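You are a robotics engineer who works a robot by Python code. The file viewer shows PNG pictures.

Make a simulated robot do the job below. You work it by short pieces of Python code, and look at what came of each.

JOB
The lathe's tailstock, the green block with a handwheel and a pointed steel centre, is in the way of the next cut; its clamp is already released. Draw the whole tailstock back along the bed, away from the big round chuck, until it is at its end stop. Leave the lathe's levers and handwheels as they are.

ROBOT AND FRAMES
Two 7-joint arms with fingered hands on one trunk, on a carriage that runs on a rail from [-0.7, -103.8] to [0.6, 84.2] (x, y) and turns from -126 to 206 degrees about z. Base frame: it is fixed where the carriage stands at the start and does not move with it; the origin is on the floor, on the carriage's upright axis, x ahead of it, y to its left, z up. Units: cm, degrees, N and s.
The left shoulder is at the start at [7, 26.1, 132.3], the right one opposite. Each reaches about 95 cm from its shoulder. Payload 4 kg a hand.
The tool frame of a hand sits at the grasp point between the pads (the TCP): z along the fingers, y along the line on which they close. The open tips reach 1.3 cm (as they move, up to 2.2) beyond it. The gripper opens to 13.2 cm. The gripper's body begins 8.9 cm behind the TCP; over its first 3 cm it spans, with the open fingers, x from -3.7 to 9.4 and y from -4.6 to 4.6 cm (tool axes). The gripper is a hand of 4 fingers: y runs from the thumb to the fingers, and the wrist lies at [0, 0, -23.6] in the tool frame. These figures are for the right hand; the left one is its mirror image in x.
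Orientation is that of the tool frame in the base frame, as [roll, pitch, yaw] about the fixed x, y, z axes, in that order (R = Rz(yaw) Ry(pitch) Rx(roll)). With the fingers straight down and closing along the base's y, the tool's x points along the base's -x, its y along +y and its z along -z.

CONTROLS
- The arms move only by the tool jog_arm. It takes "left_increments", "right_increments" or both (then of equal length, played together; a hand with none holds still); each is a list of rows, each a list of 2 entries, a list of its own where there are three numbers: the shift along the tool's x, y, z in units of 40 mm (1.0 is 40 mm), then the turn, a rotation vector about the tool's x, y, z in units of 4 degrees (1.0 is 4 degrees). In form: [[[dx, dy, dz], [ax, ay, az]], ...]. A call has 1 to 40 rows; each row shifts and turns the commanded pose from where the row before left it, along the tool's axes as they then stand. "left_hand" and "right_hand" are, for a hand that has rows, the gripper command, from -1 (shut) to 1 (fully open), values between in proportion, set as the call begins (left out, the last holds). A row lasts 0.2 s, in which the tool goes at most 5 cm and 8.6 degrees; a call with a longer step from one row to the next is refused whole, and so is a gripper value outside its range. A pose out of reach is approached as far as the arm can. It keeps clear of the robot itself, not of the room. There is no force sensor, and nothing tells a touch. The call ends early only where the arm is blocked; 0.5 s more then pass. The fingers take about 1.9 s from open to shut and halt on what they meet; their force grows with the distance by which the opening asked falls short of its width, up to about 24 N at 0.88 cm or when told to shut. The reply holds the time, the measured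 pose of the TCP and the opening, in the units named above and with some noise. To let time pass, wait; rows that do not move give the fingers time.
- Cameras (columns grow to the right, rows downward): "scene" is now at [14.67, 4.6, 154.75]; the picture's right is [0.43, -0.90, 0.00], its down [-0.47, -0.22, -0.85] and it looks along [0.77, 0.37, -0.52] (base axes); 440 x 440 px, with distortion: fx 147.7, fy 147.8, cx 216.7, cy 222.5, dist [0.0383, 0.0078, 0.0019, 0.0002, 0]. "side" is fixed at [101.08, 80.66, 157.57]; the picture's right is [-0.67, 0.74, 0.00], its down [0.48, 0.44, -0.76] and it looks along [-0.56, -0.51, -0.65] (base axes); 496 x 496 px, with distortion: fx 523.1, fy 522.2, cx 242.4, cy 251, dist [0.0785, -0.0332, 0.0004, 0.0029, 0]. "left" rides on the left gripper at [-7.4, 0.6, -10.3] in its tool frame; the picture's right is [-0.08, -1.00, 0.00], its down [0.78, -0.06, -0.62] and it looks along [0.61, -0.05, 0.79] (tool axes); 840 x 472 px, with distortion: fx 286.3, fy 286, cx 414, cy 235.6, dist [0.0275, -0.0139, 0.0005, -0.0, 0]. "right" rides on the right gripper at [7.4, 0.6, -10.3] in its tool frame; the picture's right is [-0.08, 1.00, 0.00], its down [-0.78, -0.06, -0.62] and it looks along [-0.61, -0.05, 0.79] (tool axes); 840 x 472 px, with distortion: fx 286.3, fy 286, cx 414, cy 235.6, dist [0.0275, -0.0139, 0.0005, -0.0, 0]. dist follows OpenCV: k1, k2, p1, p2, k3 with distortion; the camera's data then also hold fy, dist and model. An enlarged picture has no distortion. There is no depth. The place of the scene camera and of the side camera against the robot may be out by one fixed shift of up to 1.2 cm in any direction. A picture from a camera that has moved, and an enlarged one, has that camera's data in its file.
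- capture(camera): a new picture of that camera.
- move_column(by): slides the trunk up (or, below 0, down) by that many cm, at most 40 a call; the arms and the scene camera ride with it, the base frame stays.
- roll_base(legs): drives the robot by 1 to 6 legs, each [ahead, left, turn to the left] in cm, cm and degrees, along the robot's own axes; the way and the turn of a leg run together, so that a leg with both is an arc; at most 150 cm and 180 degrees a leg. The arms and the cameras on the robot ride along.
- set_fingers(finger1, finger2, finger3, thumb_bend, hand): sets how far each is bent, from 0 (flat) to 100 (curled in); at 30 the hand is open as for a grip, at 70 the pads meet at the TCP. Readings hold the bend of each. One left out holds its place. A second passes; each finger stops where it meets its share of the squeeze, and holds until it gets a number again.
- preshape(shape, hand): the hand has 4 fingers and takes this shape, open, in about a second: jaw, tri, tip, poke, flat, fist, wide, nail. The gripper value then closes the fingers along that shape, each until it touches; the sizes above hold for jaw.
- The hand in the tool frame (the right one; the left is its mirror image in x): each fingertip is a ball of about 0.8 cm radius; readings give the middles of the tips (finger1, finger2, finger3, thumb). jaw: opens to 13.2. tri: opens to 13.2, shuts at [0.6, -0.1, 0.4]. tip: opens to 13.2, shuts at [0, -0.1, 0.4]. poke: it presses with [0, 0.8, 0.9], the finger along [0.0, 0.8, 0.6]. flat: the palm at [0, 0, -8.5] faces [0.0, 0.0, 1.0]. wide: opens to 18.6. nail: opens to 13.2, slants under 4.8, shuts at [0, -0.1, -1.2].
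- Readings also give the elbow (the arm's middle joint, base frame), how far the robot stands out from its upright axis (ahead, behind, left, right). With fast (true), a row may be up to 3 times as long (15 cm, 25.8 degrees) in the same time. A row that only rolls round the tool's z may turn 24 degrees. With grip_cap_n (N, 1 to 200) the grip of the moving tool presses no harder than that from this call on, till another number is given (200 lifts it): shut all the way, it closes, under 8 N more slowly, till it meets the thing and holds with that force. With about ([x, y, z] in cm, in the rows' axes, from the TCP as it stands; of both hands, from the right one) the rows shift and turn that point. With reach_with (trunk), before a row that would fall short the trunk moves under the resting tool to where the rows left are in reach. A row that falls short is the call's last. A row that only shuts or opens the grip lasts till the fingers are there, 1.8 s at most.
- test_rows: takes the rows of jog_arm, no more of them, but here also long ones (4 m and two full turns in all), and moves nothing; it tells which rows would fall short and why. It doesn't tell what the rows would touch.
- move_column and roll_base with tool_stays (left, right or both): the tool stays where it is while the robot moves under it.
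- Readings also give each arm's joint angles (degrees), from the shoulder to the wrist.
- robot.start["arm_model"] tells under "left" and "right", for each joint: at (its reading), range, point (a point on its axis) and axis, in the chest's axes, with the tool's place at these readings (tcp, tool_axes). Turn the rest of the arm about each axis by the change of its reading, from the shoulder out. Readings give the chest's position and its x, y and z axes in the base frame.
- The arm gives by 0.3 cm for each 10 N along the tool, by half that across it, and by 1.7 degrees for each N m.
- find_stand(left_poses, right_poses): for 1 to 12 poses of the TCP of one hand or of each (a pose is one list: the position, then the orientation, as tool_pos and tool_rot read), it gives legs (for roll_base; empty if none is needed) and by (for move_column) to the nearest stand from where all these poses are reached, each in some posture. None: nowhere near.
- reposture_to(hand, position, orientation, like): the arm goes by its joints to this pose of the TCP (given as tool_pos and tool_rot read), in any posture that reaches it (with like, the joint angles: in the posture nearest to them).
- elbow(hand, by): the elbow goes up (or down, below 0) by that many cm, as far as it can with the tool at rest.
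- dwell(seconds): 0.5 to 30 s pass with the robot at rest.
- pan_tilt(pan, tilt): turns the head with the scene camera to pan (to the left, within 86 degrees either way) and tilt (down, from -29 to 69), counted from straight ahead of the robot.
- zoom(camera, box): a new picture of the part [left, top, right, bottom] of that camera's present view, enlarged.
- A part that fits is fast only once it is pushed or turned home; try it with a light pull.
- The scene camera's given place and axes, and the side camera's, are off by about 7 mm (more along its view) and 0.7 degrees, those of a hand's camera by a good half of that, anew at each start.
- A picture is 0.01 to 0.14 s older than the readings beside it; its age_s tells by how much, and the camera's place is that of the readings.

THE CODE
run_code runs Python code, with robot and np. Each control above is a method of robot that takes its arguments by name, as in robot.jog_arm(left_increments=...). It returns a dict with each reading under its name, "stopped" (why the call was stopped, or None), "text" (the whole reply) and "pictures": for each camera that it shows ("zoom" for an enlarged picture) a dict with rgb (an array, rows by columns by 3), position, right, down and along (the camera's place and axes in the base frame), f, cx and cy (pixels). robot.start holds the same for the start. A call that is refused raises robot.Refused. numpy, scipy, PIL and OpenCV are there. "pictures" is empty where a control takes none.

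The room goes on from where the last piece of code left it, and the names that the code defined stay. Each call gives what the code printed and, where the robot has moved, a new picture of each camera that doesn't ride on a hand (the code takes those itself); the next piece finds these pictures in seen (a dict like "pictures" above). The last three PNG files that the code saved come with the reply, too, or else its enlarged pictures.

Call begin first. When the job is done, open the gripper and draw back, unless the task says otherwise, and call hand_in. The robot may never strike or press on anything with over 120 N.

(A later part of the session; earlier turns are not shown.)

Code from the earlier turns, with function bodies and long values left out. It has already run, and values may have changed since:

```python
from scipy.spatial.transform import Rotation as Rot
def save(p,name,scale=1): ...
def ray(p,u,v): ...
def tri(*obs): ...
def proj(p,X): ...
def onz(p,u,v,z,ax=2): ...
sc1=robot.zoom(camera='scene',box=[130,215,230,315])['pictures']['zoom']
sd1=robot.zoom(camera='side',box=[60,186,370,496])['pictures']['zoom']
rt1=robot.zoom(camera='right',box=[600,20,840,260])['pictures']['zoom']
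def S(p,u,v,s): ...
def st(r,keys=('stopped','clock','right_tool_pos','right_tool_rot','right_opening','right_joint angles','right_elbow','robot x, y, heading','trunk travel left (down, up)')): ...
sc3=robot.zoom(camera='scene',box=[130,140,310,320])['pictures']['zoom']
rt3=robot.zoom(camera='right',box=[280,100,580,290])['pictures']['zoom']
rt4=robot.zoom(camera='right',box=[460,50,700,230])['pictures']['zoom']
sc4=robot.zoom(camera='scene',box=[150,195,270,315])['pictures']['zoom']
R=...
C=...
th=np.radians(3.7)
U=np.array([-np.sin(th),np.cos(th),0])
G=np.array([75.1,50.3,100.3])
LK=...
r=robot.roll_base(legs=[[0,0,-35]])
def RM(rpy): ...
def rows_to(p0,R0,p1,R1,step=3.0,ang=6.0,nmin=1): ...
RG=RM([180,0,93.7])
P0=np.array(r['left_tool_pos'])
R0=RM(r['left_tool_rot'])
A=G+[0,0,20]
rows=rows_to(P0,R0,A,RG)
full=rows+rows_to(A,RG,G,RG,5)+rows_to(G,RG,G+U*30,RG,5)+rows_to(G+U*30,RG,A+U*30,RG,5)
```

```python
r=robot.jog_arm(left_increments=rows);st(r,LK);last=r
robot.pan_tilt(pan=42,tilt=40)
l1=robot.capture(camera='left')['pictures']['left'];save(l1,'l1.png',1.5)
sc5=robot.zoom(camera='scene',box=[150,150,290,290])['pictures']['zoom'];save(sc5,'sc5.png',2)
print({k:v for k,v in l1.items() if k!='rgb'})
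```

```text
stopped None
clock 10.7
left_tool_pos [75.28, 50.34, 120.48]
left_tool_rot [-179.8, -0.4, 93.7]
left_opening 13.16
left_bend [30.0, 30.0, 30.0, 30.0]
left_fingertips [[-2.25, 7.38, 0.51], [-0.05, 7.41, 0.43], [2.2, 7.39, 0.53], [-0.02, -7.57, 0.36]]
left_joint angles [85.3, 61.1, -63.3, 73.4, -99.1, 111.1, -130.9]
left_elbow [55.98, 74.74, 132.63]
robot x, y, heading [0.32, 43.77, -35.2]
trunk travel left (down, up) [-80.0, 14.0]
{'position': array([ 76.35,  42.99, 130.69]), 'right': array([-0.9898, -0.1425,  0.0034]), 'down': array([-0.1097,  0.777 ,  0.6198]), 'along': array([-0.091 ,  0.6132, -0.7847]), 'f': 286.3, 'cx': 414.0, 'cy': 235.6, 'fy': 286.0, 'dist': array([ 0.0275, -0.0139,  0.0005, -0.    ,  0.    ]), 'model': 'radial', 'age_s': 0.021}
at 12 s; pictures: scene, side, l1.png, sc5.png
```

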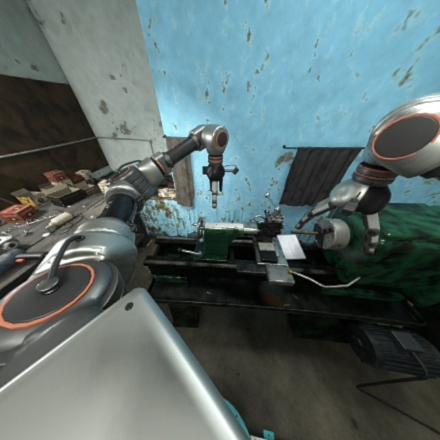

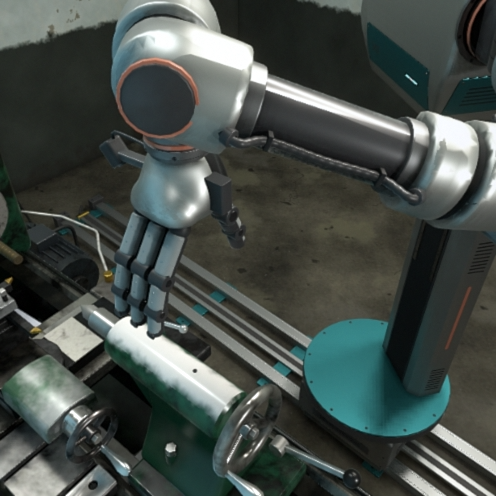

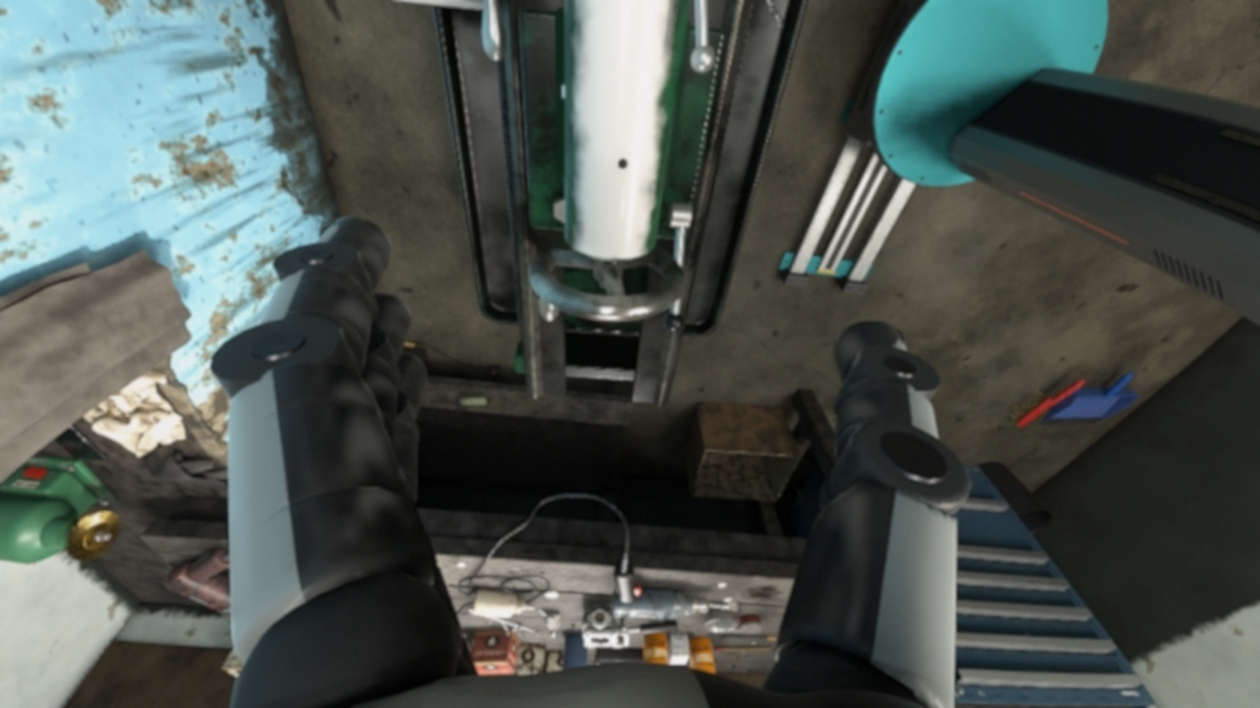

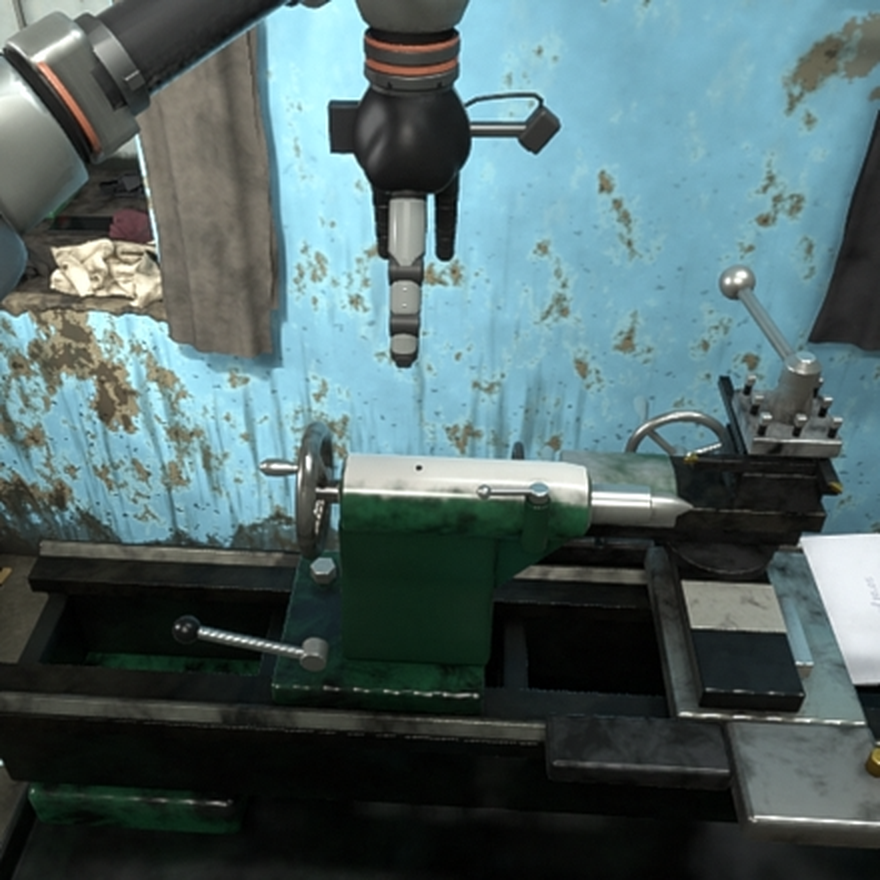

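```python
print('oil',tri(S(l1,622,163,1.5),*R['oil']), onz(*S(l1,622,163,1.5),103.5))
print('small',tri(S(l1,701,59,1.5),*R['smallball']), onz(*S(l1,701,59,1.5),104.4))
print('big',tri(S(l1,675,322,1.5),*R['bigball']))
for v,(a,b) in ((30,(566,688)),(235,(565,657))):
    print(onz(*S(l1,a,v,1.5),100.5),onz(*S(l1,b,v,1.5),100.5))
print('wheel',onz(*S(l1,530,278,1.5),101),onz(*S(l1,685,283,1.5),101))
print('comp handle',tri(S(l1,492,57,1.5),S(sd1,222,918,2)))
l2=robot.zoom(camera='left',box=[280,0,540,290])['pictures']['zoom'];save(l2,'l2.png',1.8)
```

```text
oil (array([ 75.1,  49.9, 103.6]), [0.1, 0.09, 0.02]) [ 75.2  49.9 103.5]
small (array([ 71.9,  44.3, 104.5]), [0.12, 0.12, 0.02]) [ 72.   44.3 104.4]
big (array([66.3, 69.2, 90.5]), [0.17, 0.09, 0.12])
[ 79.2  44.2 100.5] [ 72.4  43.3 100.5]
[ 78.5  56.2 100.5] [ 71.8  55.2 100.5]
wheel [ 80.9  59.8 101. ] [ 69.   58.5 101. ]
comp handle (array([85.7, 46.9, 90.9]), [0.25, 0.25])
at 12 s; pictures: l2.png
```

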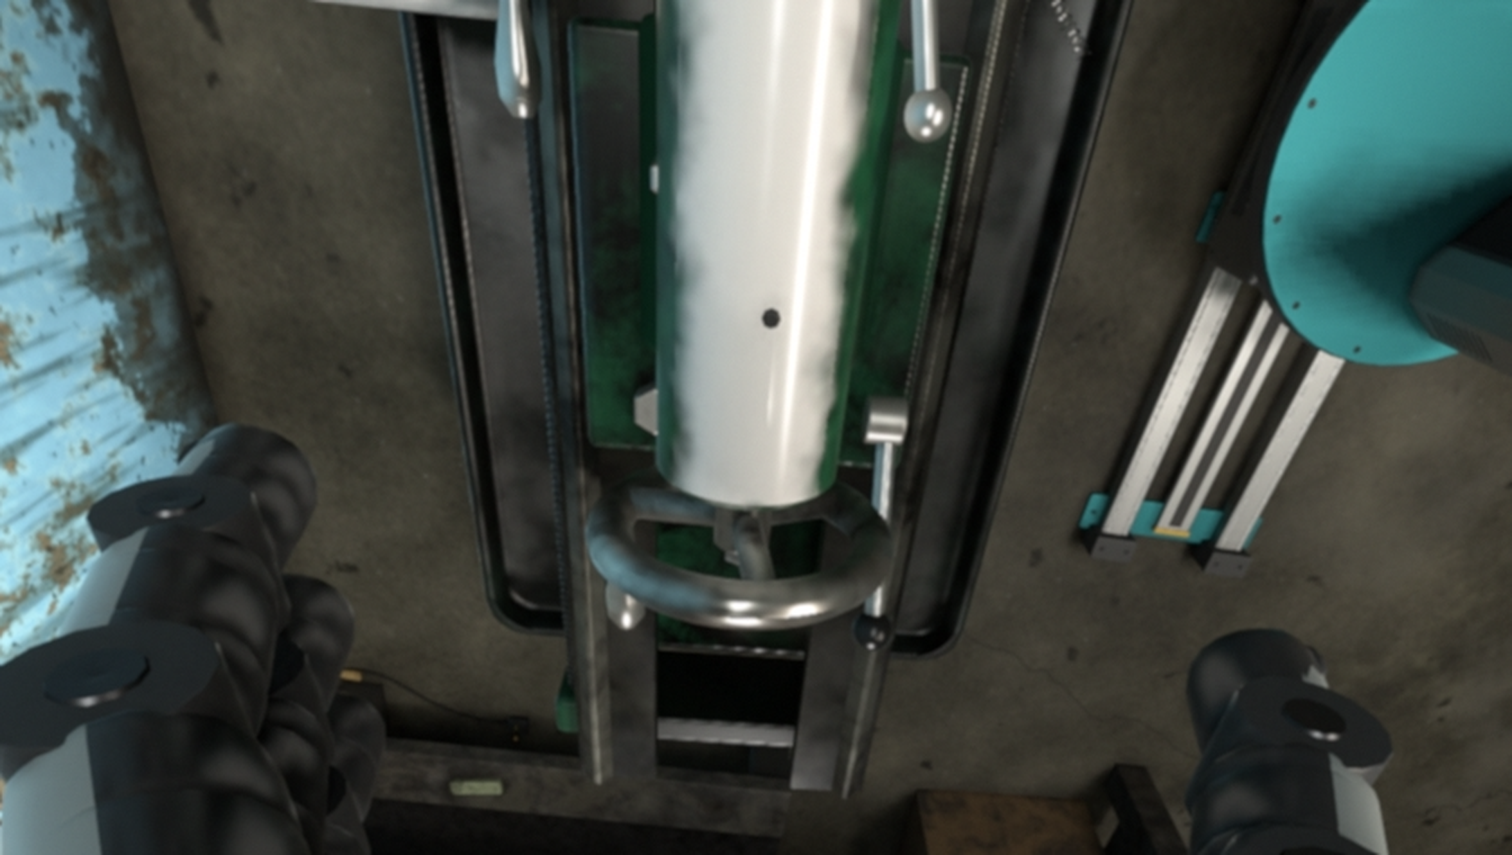

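```python
for a,b in (((553,200),(598,780)),((950,200),(847,795))):
    pa=onz(*S(l2,*a,1.8),82);pb=onz(*S(l2,*b,1.8),82);print(pa,pb,np.degrees(np.arctan2(-(pb-pa)[0],(pb-pa)[1])))
th=np.radians(3.3);U=np.array([-np.sin(th),np.cos(th),0]);V=np.array([np.cos(th),np.sin(th),0])
RG=RM([180,0,93.3]);G=np.array([75.45,50.0,100.3])
def go(p,Rt=None,step=2.5,nmin=1,**kw):
    global last
    Rt=RG if Rt is None else Rt
    rows=rows_to(last['left_tool_pos'],RM(last['left_tool_rot']),p,Rt,step,nmin=nmin)
    last=robot.jog_arm(left_increments=rows,**kw);return last
r=go(G+[0,0,8],left_hand=0.7);st(r,LK)
l3=robot.capture(camera='left')['pictures']['left'];save(l3,'l3.png',1.5)
sc6=robot.zoom(camera='scene',box=[170,180,260,270])['pictures']['zoom'];save(sc6,'sc6.png',2)
```

```text
[85.8 51.4 82. ] [82.8 91.7 82. ] 4.257341980106401
[66.2 48.6 82. ] [62.9 90.6 82. ] 4.49258147991532
stopped None
clock 13.5
left_tool_pos [75.53, 49.85, 107.94]
left_tool_rot [179.6, 0.1, 93.1]
left_opening 11.25
left_bend [37.0, 37.0, 37.0, 36.0]
left_fingertips [[-2.27, 6.22, 0.6], [-0.03, 6.18, 0.66], [2.22, 6.19, 0.61], [0.01, -6.2, 0.48]]
left_joint angles [72.6, 62.6, -65.5, 75.9, -100.1, 96.4, -130.5]
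left_elbow [55.05, 76.06, 128.34]
robot x, y, heading [0.32, 43.77, -35.2]
trunk travel left (down, up) [-80.0, 14.0]
at 13 s; pictures: scene, side, l3.png, sc6.png
```

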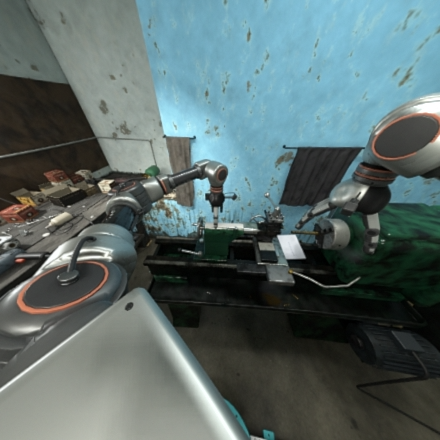

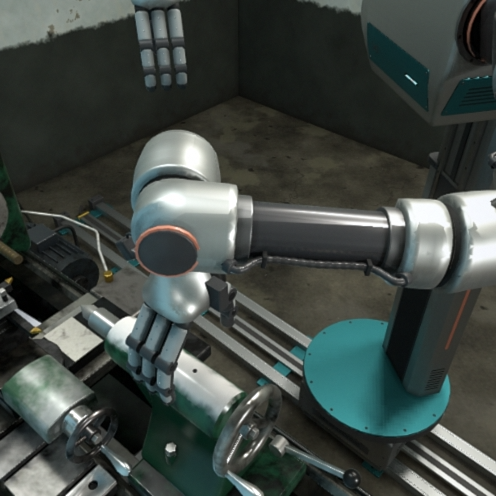

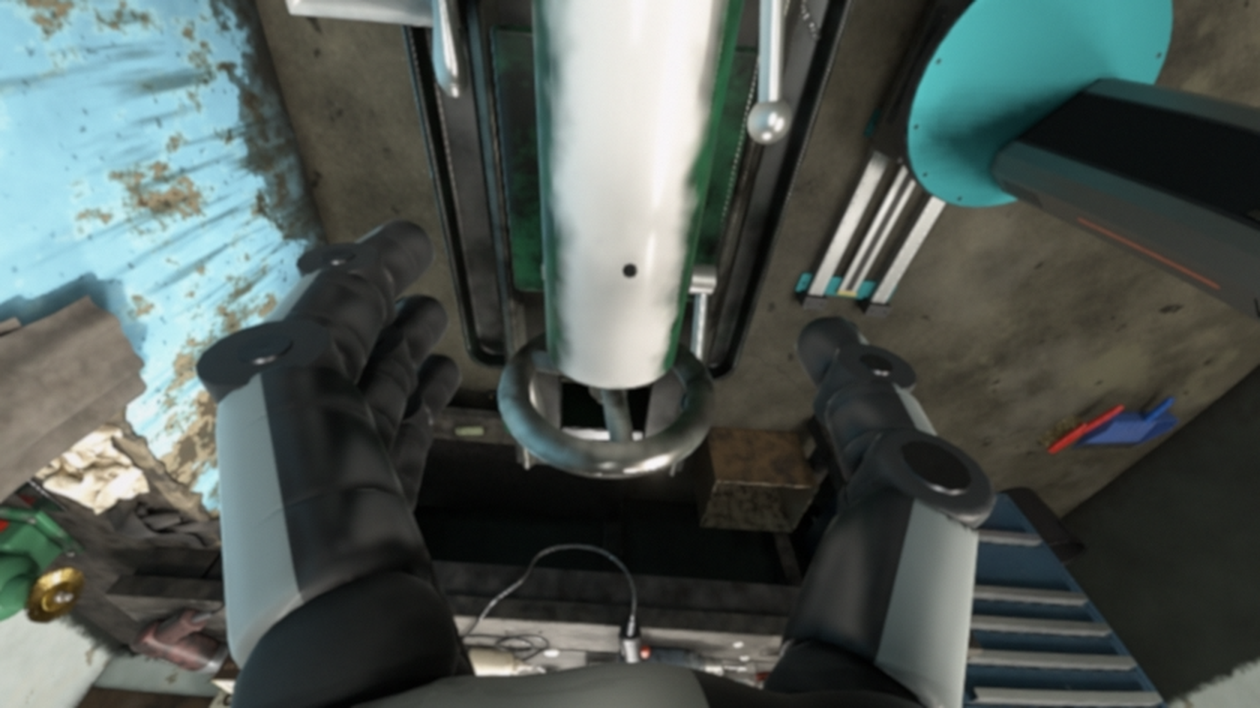

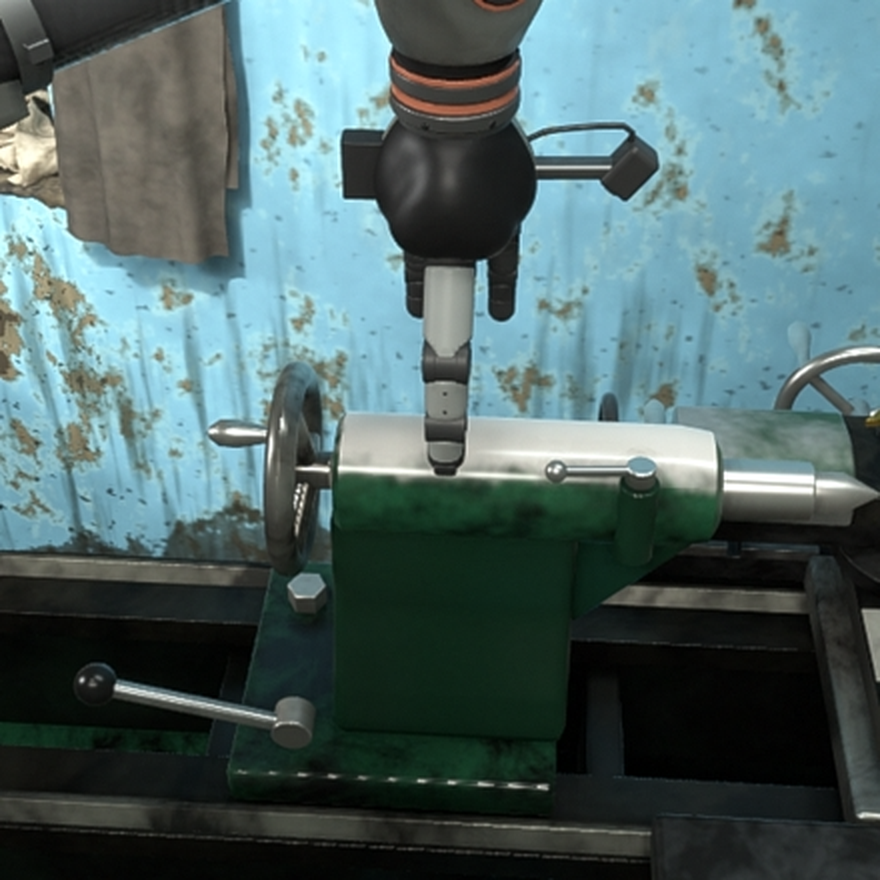

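```python
th=np.radians(3.8);U=np.array([-np.sin(th),np.cos(th),0]);V=np.array([np.cos(th),np.sin(th),0])
RG=RM([180,0,93.8]);G=np.array([75.5,49.2,100.2])
r=go(G,step=1.5);st(r,LK)
l4=robot.capture(camera='left')['pictures']['left'];save(l4,'l4.png',1.5)
sc7=robot.zoom(camera='scene',box=[170,180,260,270])['pictures']['zoom'];save(sc7,'sc7.png',2)
```

```text
stopped None
clock 15.1
left_tool_pos [75.56, 48.96, 100.27]
left_tool_rot [-179.6, 0.1, 94.2]
left_opening 11.1
left_bend [36.0, 36.0, 36.0, 36.0]
left_fingertips [[-2.32, 6.45, 0.59], [-0.01, 6.45, 0.5], [2.34, 6.41, 0.51], [0.01, -6.65, 0.4]]
left_joint angles [65.9, 60.5, -66.2, 73.4, -101.5, 89.2, -130.0]
left_elbow [54.66, 74.98, 124.97]
robot x, y, heading [0.32, 43.77, -35.2]
trunk travel left (down, up) [-80.0, 14.0]
at 15 s; pictures: scene, side, l4.png, sc7.png
```

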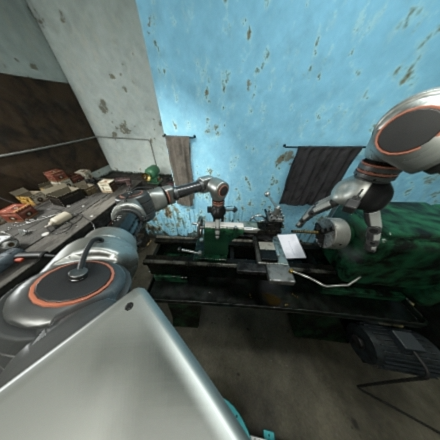

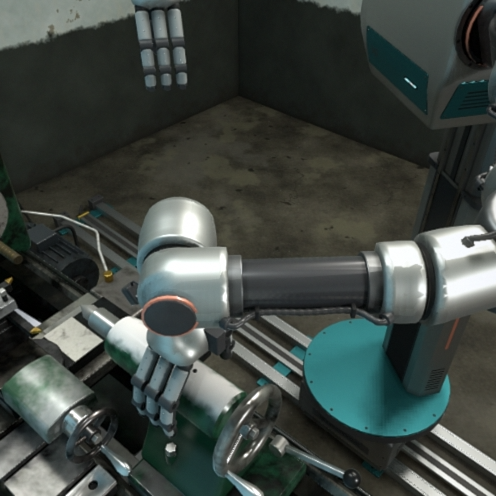

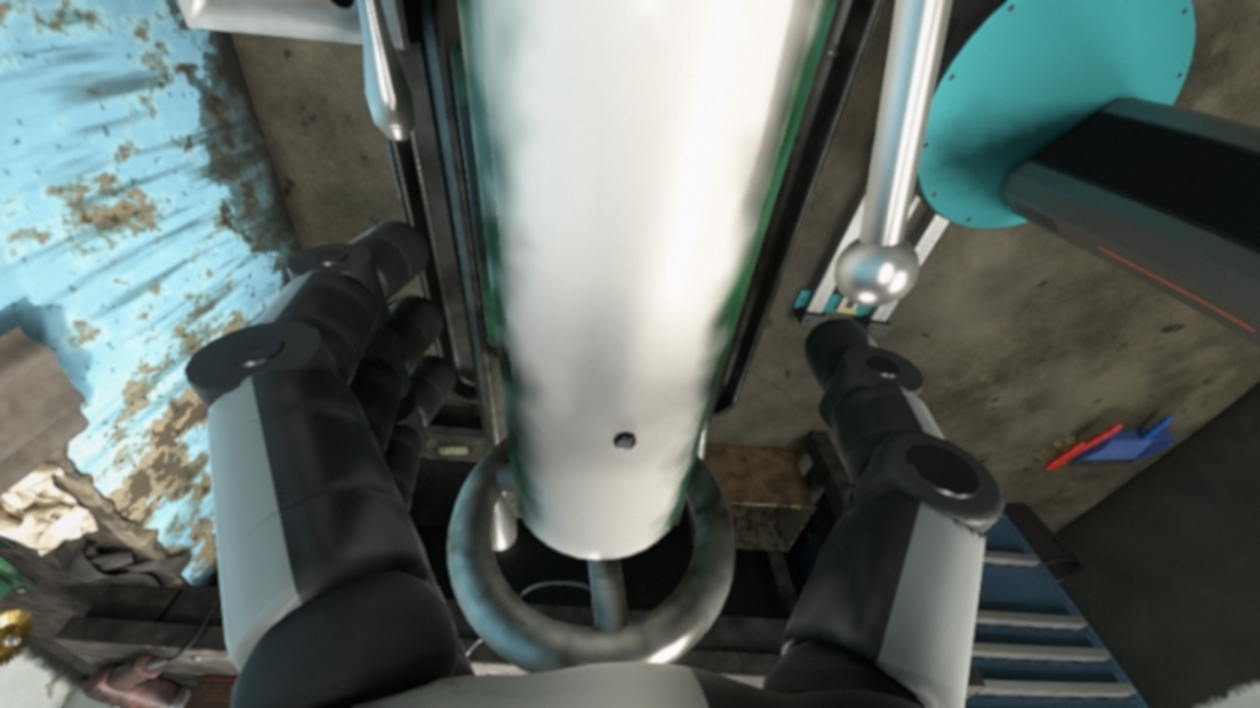

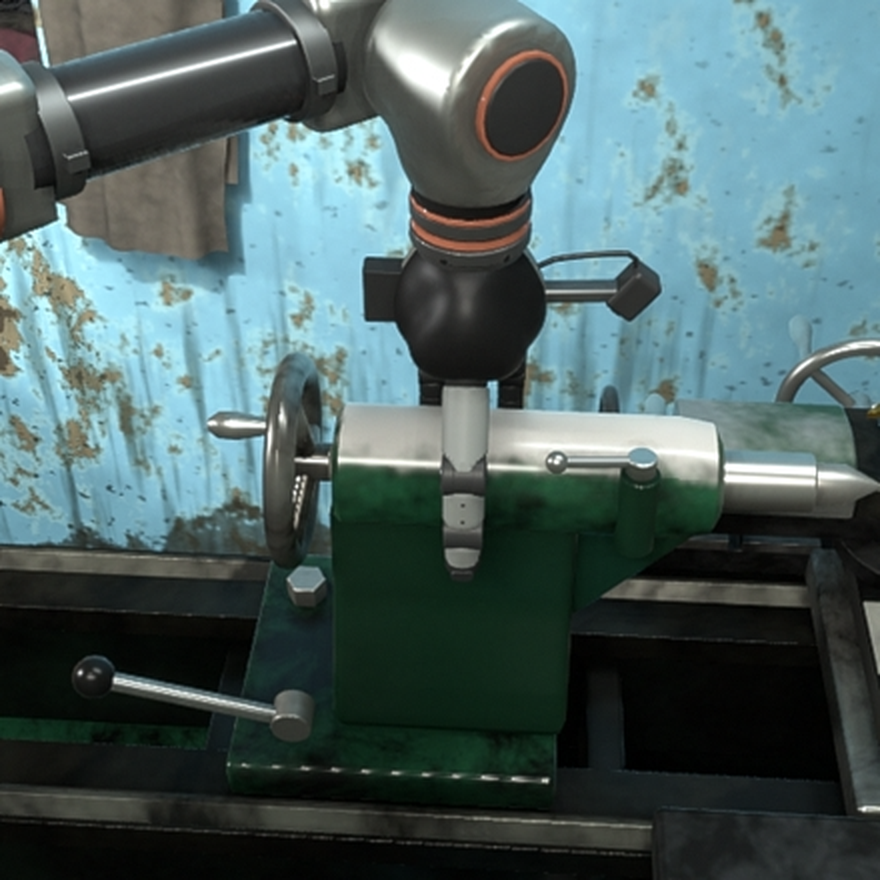

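```python
Z=[[0,0,0],[0,0,0]]
r=robot.jog_arm(left_increments=[Z]*8,left_hand=-1);last=r;st(r,LK)
l5=robot.capture(camera='left')['pictures']['left'];save(l5,'l5.png',1.5)
sc8=robot.zoom(camera='scene',box=[170,180,260,270])['pictures']['zoom'];save(sc8,'sc8.png',2)
sd2=robot.zoom(camera='side',box=[60,250,306,496])['pictures']['zoom'];save(sd2,'sd2.png',1.8)
```

```text
stopped None
clock 20.2
left_tool_pos [75.57, 48.99, 100.25]
left_tool_rot [-179.7, 0.2, 94.2]
left_opening 6.12
left_bend [49.0, 49.0, 49.0, 54.0]
left_fingertips [[-2.29, 4.32, 0.47], [0.01, 4.34, 0.54], [2.27, 4.25, 0.44], [-0.03, -3.58, 0.32]]
left_joint angles [65.8, 60.7, -66.2, 73.6, -101.5, 89.2, -129.9]
left_elbow [54.91, 75.04, 124.99]
robot x, y, heading [0.32, 43.77, -35.2]
trunk travel left (down, up) [-80.0, 14.0]
at 20 s; pictures: scene, side, l5.png, sc8.png, sd2.png
```

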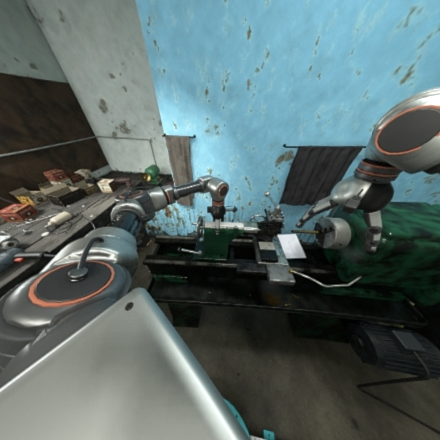

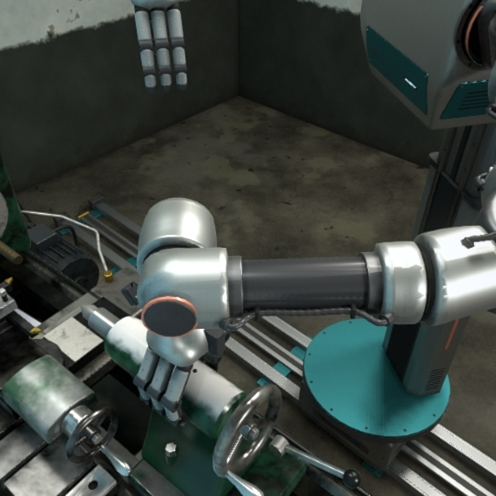

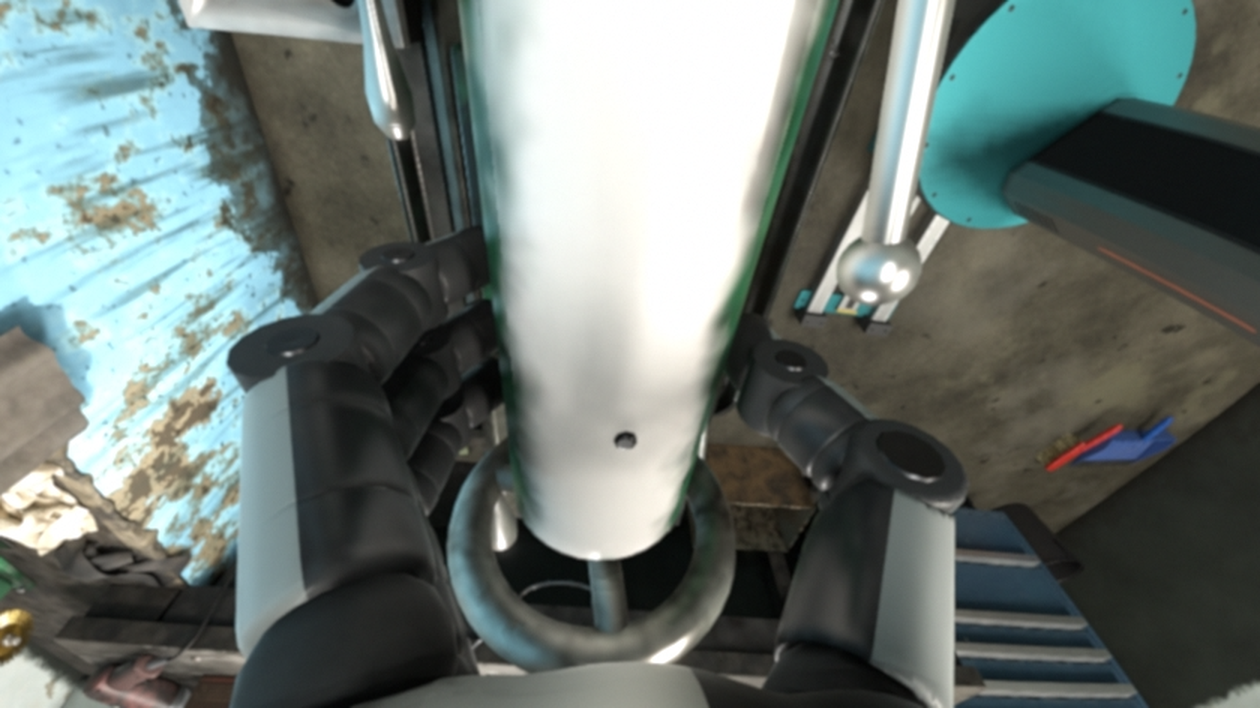

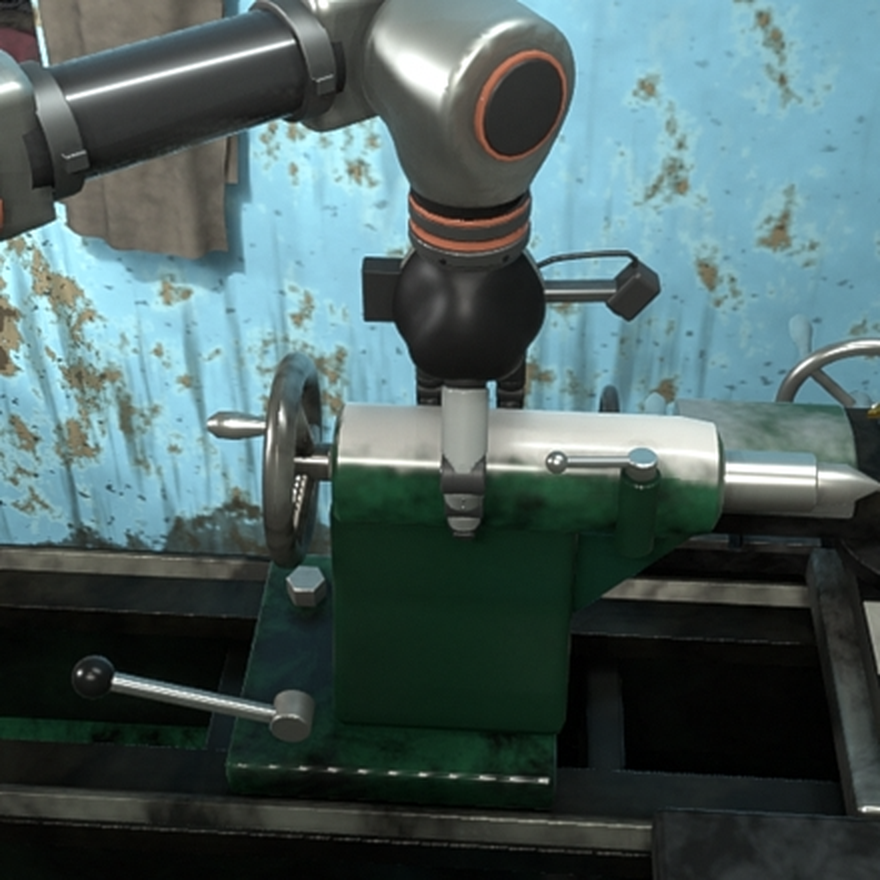

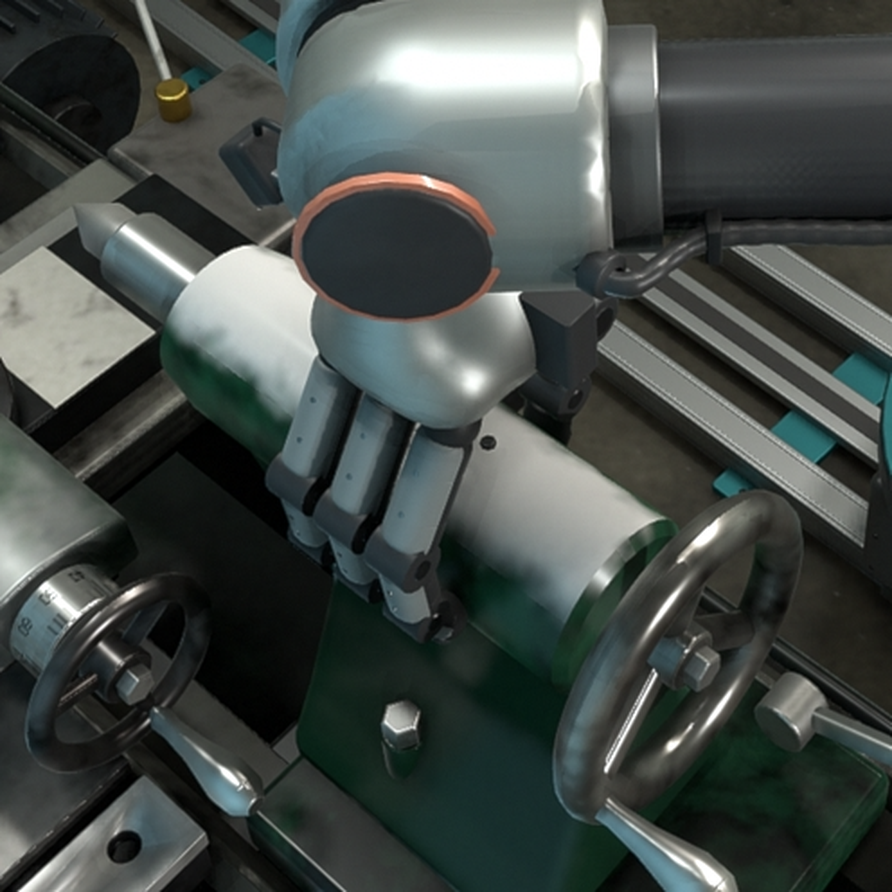

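```python
from scipy import ndimage as ndi
def oil(p,guess):
    g=p['rgb'].astype(float).mean(2)
    s=ndi.gaussian_filter(g,3)-ndi.gaussian_filter(g,9)
    u0,v0=map(int,guess);w=s[v0-35:v0+45,u0-25:u0+25]
    v,u=np.unravel_index(np.argmin(w),w.shape);u+=u0-25;v+=v0-35
    ww=np.clip(-s[v-6:v+7,u-6:u+7],0,None)**2;cy,cx=ndi.center_of_mass(ww)
    return np.array([u-6+cx,v-6+cy])
og=oil(l5,(416,293));O0=onz(l5,*og,103.6);T0=np.array(last['left_tool_pos']);print(og,O0)
cmd=0
def pull(d,n,lat=0):
    global last,og,cmd,lp
    last=robot.jog_arm(left_increments=[[[d/4/n,lat/4/n,0],[0,0,0]]]*n);cmd+=d
    lp=robot.capture(camera='left')['pictures']['left'];og=oil(lp,og)
    o,dd=ray(lp,*og);O=o+dd*(103.6-o[2])/dd[2]
    T=np.array(last['left_tool_pos'])
    print(f"cmd {cmd:.1f} tcp {(T-T0)@U:.2f} lat {(T-T0)@V:.2f} z {T[2]:.2f} | oil {(O-O0)@U:.2f} lat {(O-O0)@V:.2f} px {og.round(1)} rot {last['left_tool_rot']} open {last['left_opening']} f {last['left_fingertips'][1]} th {last['left_fingertips'][3]} {last['stopped']}")
    return (T-T0)@U,(O-O0)@U
pull(2,5)
save(lp,'l6.png',1.5)
sc9=robot.zoom(camera='scene',box=[140,170,260,290])['pictures']['zoom'];save(sc9,'sc9.png',2)
```

```text
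[416.78318411 291.94909928] [ 75.4  49.6 103.6]
cmd 2.0 tcp 1.23 lat -0.09 z 100.22 | oil 1.16 lat 0.06 px [416.7 288.5] rot [-179.6, 0.4, 93.6] open 6.15 f [0.01, 4.34, 0.54] th [-0.03, -3.58, 0.32] None
at 22 s; pictures: scene, side, l6.png, sc9.png
```

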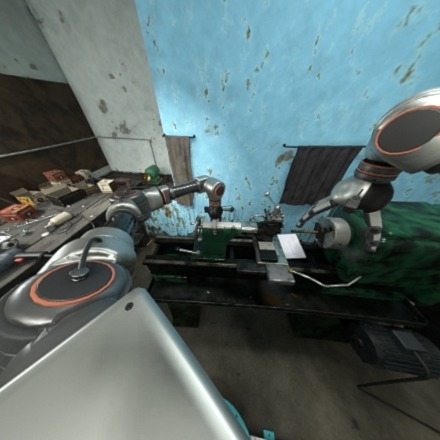

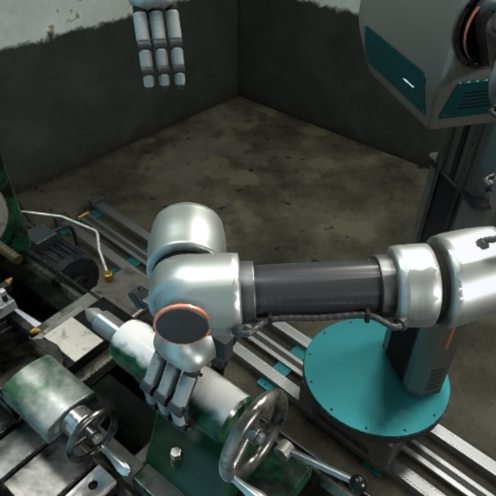

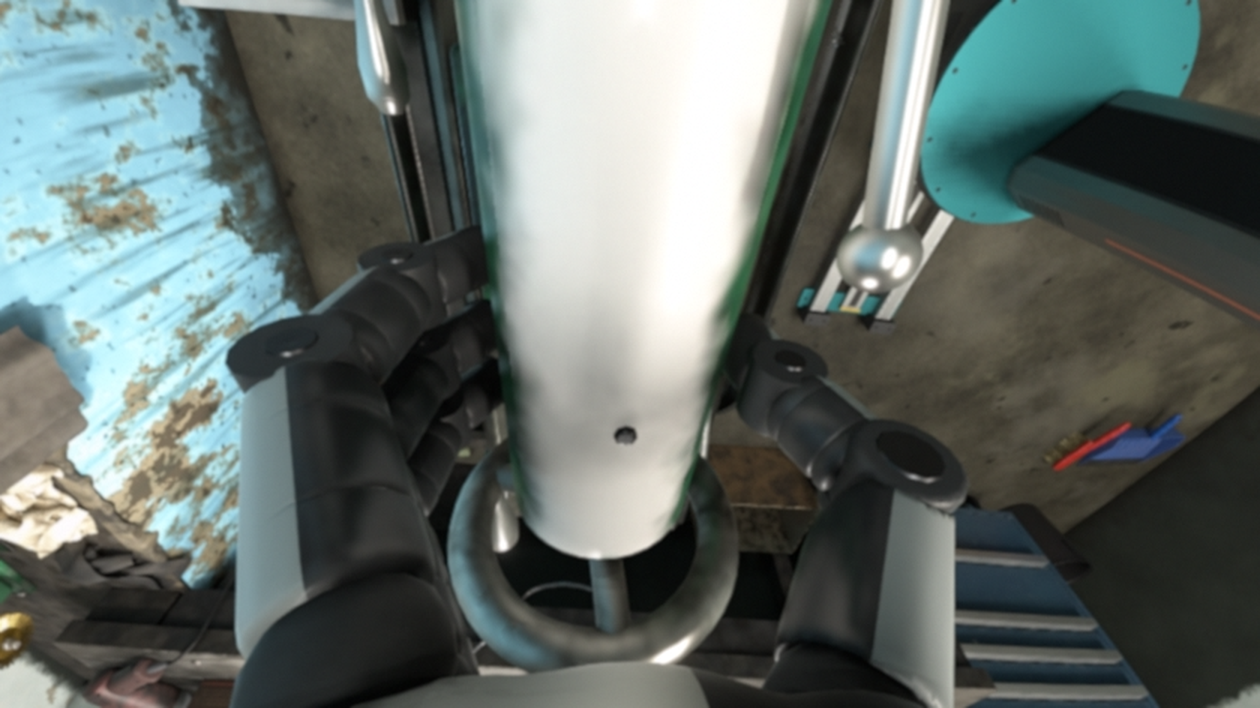

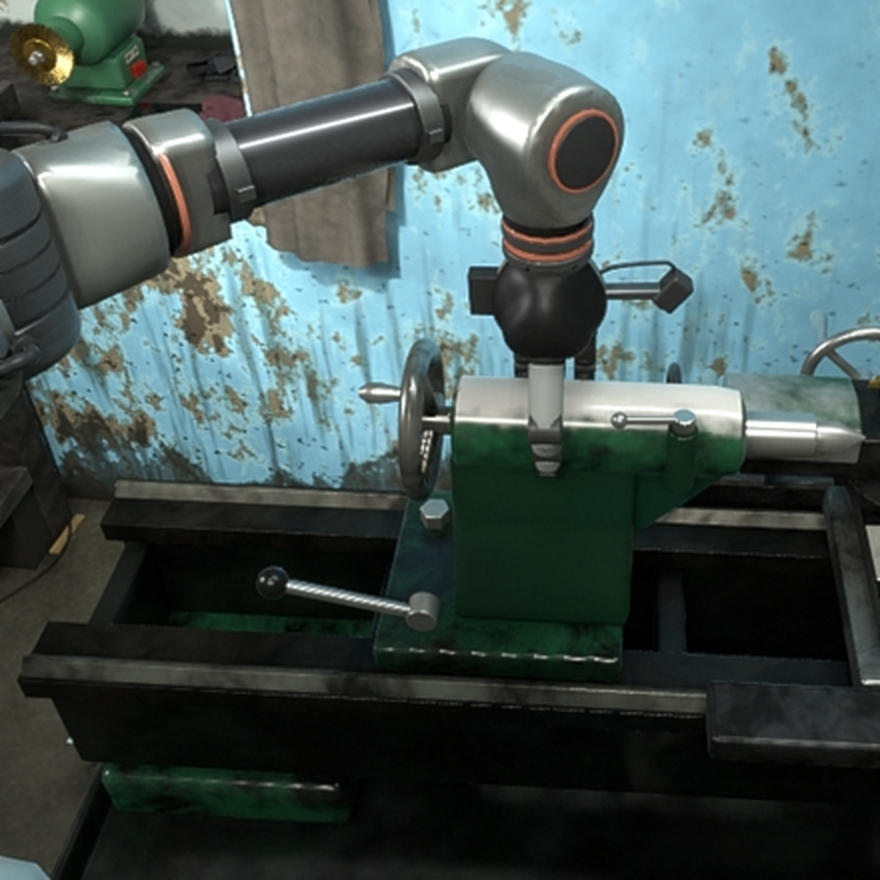

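```python
prev=1.16
for i in range(8):
    t,o=pull(1.5,4)
    if last['stopped'] or o-prev<0.9 or t-o>0.8: print('halt');prev=o;break
    prev=o
save(lp,'l6.png',1.5)
sc9=robot.zoom(camera='scene',box=[140,170,260,290])['pictures']['zoom'];save(sc9,'sc9.png',2)
```

```text
cmd 3.5 tcp 2.71 lat -0.08 z 100.20 | oil 2.51 lat 0.05 px [416.6 287.7] rot [-179.6, 0.6, 93.7] open 6.15 f [0.01, 4.34, 0.54] th [-0.03, -3.58, 0.32] None
cmd 5.0 tcp 4.38 lat -0.05 z 100.25 | oil 4.08 lat 0.04 px [416.1 287. ] rot [-179.6, 0.6, 93.6] open 6.16 f [0.01, 4.34, 0.54] th [-0.03, -3.58, 0.32] None
cmd 6.5 tcp 5.71 lat -0.14 z 100.25 | oil 5.52 lat -0.03 px [416.1 286.7] rot [-179.6, 0.6, 93.6] open 6.16 f [0.01, 4.34, 0.54] th [-0.03, -3.58, 0.32] None
cmd 8.0 tcp 7.22 lat 0.02 z 100.16 | oil 6.80 lat 0.08 px [416.  286.3] rot [-179.6, 0.6, 93.6] open 6.14 f [0.01, 4.34, 0.54] th [-0.03, -3.58, 0.32] None
cmd 9.5 tcp 8.92 lat -0.11 z 100.17 | oil 8.55 lat 0.07 px [415.7 286.2] rot [-179.8, 0.6, 93.6] open 6.16 f [0.0, 4.4, 0.47] th [-0.08, -3.47, 0.3] None
cmd 11.0 tcp 10.34 lat 0.04 z 100.10 | oil 9.95 lat 0.21 px [415.8 285.5] rot [-179.6, 0.7, 93.6] open 6.16 f [0.0, 4.4, 0.47] th [-0.08, -3.47, 0.3] None
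cmd 12.5 tcp 11.91 lat -0.10 z 100.26 | oil 11.45 lat 0.03 px [415.1 285.3] rot [-179.7, 0.7, 93.6] open 6.16 f [0.0, 4.4, 0.47] th [-0.08, -3.47, 0.3] None
cmd 14.0 tcp 13.34 lat -0.02 z 100.23 | oil 12.88 lat 0.09 px [415.6 284.5] rot [-179.6, 0.8, 93.6] open 6.16 f [0.0, 4.4, 0.47] th [-0.08, -3.47, 0.3] None
at 31 s; pictures: scene, side, l6.png, sc9.png
```

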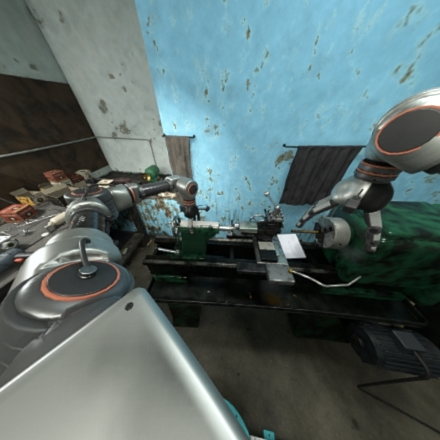

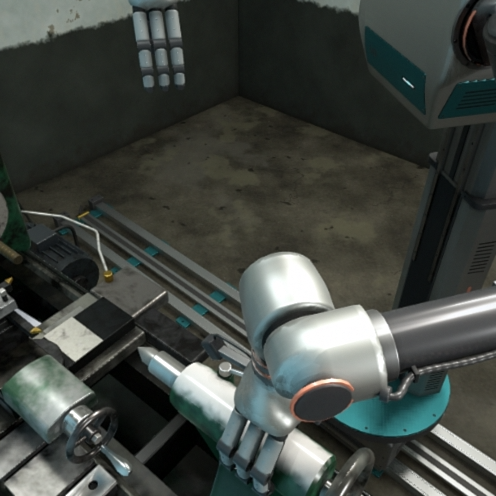

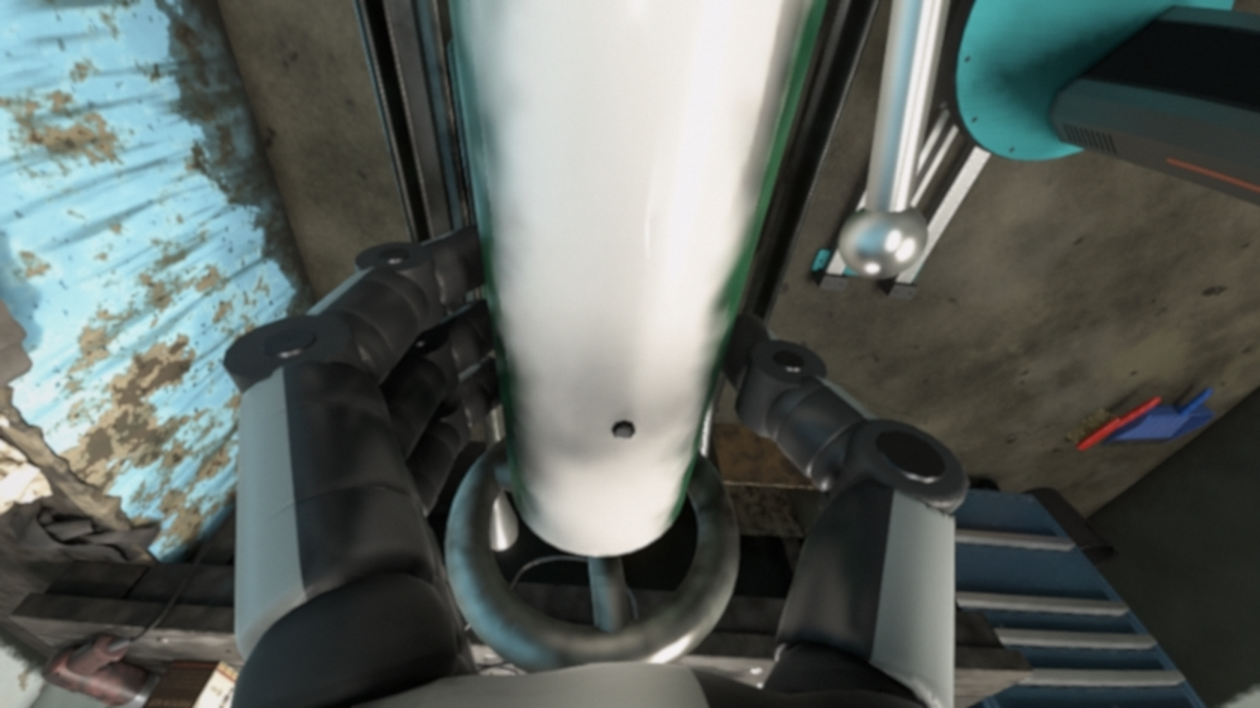

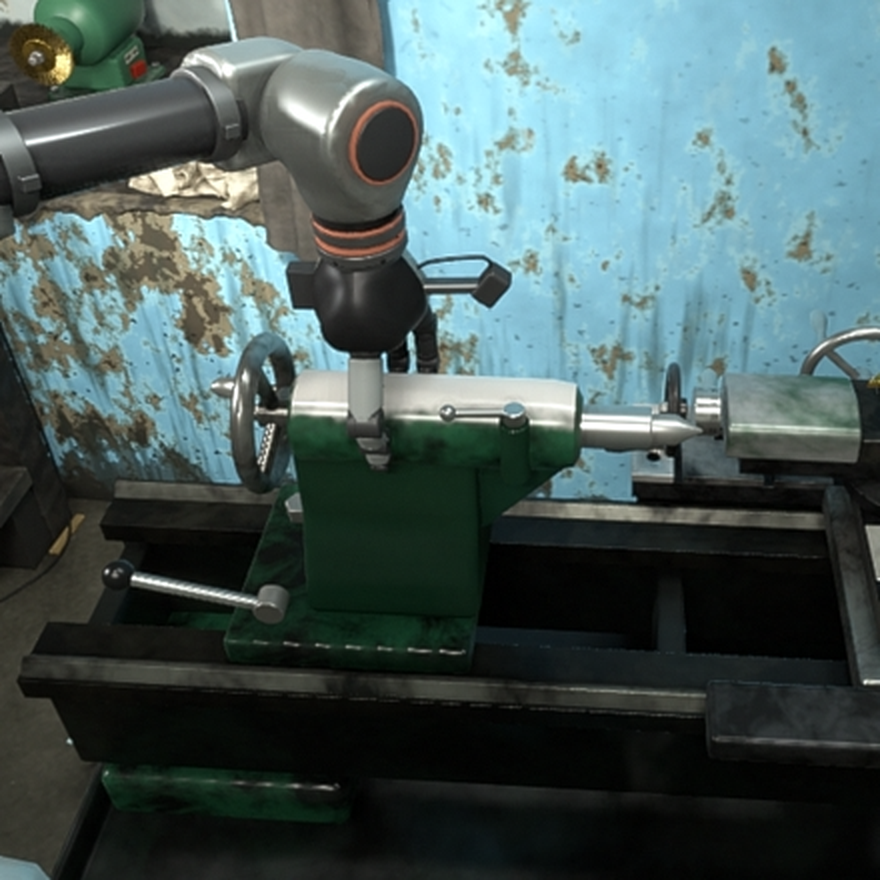

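```python
for i in range(14):
    t,o=pull(1.0,3)
    if last['stopped'] or o-prev<0.55 or t-o>1.1: print('halt');prev=o;break
    prev=o
save(lp,'l6.png',1.5)
sc9=robot.zoom(camera='scene',box=[120,170,240,290])['pictures']['zoom'];save(sc9,'sc9.png',2)
```

```text
cmd 15.0 tcp 14.17 lat -0.01 z 100.17 | oil 13.95 lat 0.16 px [415.1 284.2] rot [-179.8, 0.6, 93.6] open 6.16 f [0.0, 4.4, 0.47] th [-0.08, -3.47, 0.3] None
cmd 16.0 tcp 15.26 lat 0.10 z 100.19 | oil 15.01 lat 0.21 px [415.1 283.8] rot [-179.6, 0.6, 93.5] open 6.16 f [0.0, 4.4, 0.47] th [-0.08, -3.47, 0.3] None
cmd 17.0 tcp 16.34 lat 0.05 z 100.29 | oil 16.03 lat 0.07 px [415.1 283.5] rot [-179.7, 0.6, 93.5] open 6.16 f [0.0, 4.4, 0.47] th [-0.08, -3.47, 0.3] None
cmd 18.0 tcp 17.07 lat -0.10 z 100.17 | oil 16.72 lat 0.12 px [414.8 283.3] rot [-179.7, 0.6, 93.5] open 6.16 f [0.0, 4.4, 0.47] th [-0.08, -3.47, 0.3] None
cmd 19.0 tcp 18.19 lat 0.01 z 100.19 | oil 17.73 lat 0.01 px [414.9 282.6] rot [-179.7, 0.6, 93.5] open 6.16 f [0.0, 4.4, 0.47] th [-0.08, -3.47, 0.3] None
cmd 20.0 tcp 19.28 lat 0.07 z 100.19 | oil 18.79 lat 0.03 px [414.  282.6] rot [-179.7, 0.6, 93.5] open 6.22 f [0.0, 4.4, 0.47] th [-0.08, -3.47, 0.3] None
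cmd 21.0 tcp 20.29 lat 0.08 z 100.08 | oil 19.61 lat 0.20 px [414.2 282.4] rot [-179.7, 0.5, 93.5] open 6.22 f [0.0, 4.4, 0.47] th [-0.08, -3.47, 0.3] None
cmd 22.0 tcp 21.27 lat 0.02 z 100.18 | oil 20.70 lat 0.22 px [413.8 281.8] rot [-179.7, 0.6, 93.5] open 6.22 f [0.0, 4.4, 0.47] th [-0.08, -3.47, 0.3] None
cmd 23.0 tcp 22.09 lat -0.05 z 100.08 | oil 21.51 lat 0.32 px [413.2 282.1] rot [-179.7, 0.6, 93.5] open 6.22 f [0.0, 4.4, 0.47] th [-0.08, -3.47, 0.3] None
cmd 24.0 tcp 23.17 lat 0.14 z 100.16 | oil 22.78 lat 0.30 px [413.4 281.5] rot [-179.7, 0.6, 93.5] open 6.22 f [0.0, 4.4, 0.47] th [-0.08, -3.47, 0.3] None
cmd 25.0 tcp 24.29 lat 0.18 z 100.13 | oil 23.62 lat 0.21 px [413.2 281.2] rot [-179.7, 0.6, 93.4] open 6.22 f [0.0, 4.4, 0.47] th [-0.08, -3.47, 0.3] None
cmd 26.0 tcp 25.16 lat 0.10 z 100.11 | oil 24.78 lat 0.23 px [413.2 281.2] rot [-179.7, 0.6, 93.4] open 6.22 f [0.0, 4.4, 0.47] th [0.05, -3.34, 0.3] None
cmd 27.0 tcp 26.14 lat 0.17 z 100.12 | oil 25.58 lat 0.30 px [413.3 280.8] rot [-179.7, 0.6, 93.5] open 6.22 f [0.0, 4.4, 0.47] th [0.11, -3.45, 0.26] None
cmd 28.0 tcp 27.14 lat 0.08 z 100.19 | oil 26.55 lat 0.26 px [413.3 280.6] rot [-179.7, 0.6, 93.5] open 6.22 f [0.0, 4.4, 0.47] th [0.0, -3.37, 0.32] None
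at 45 s; pictures: scene, side, l6.png, sc9.png
```

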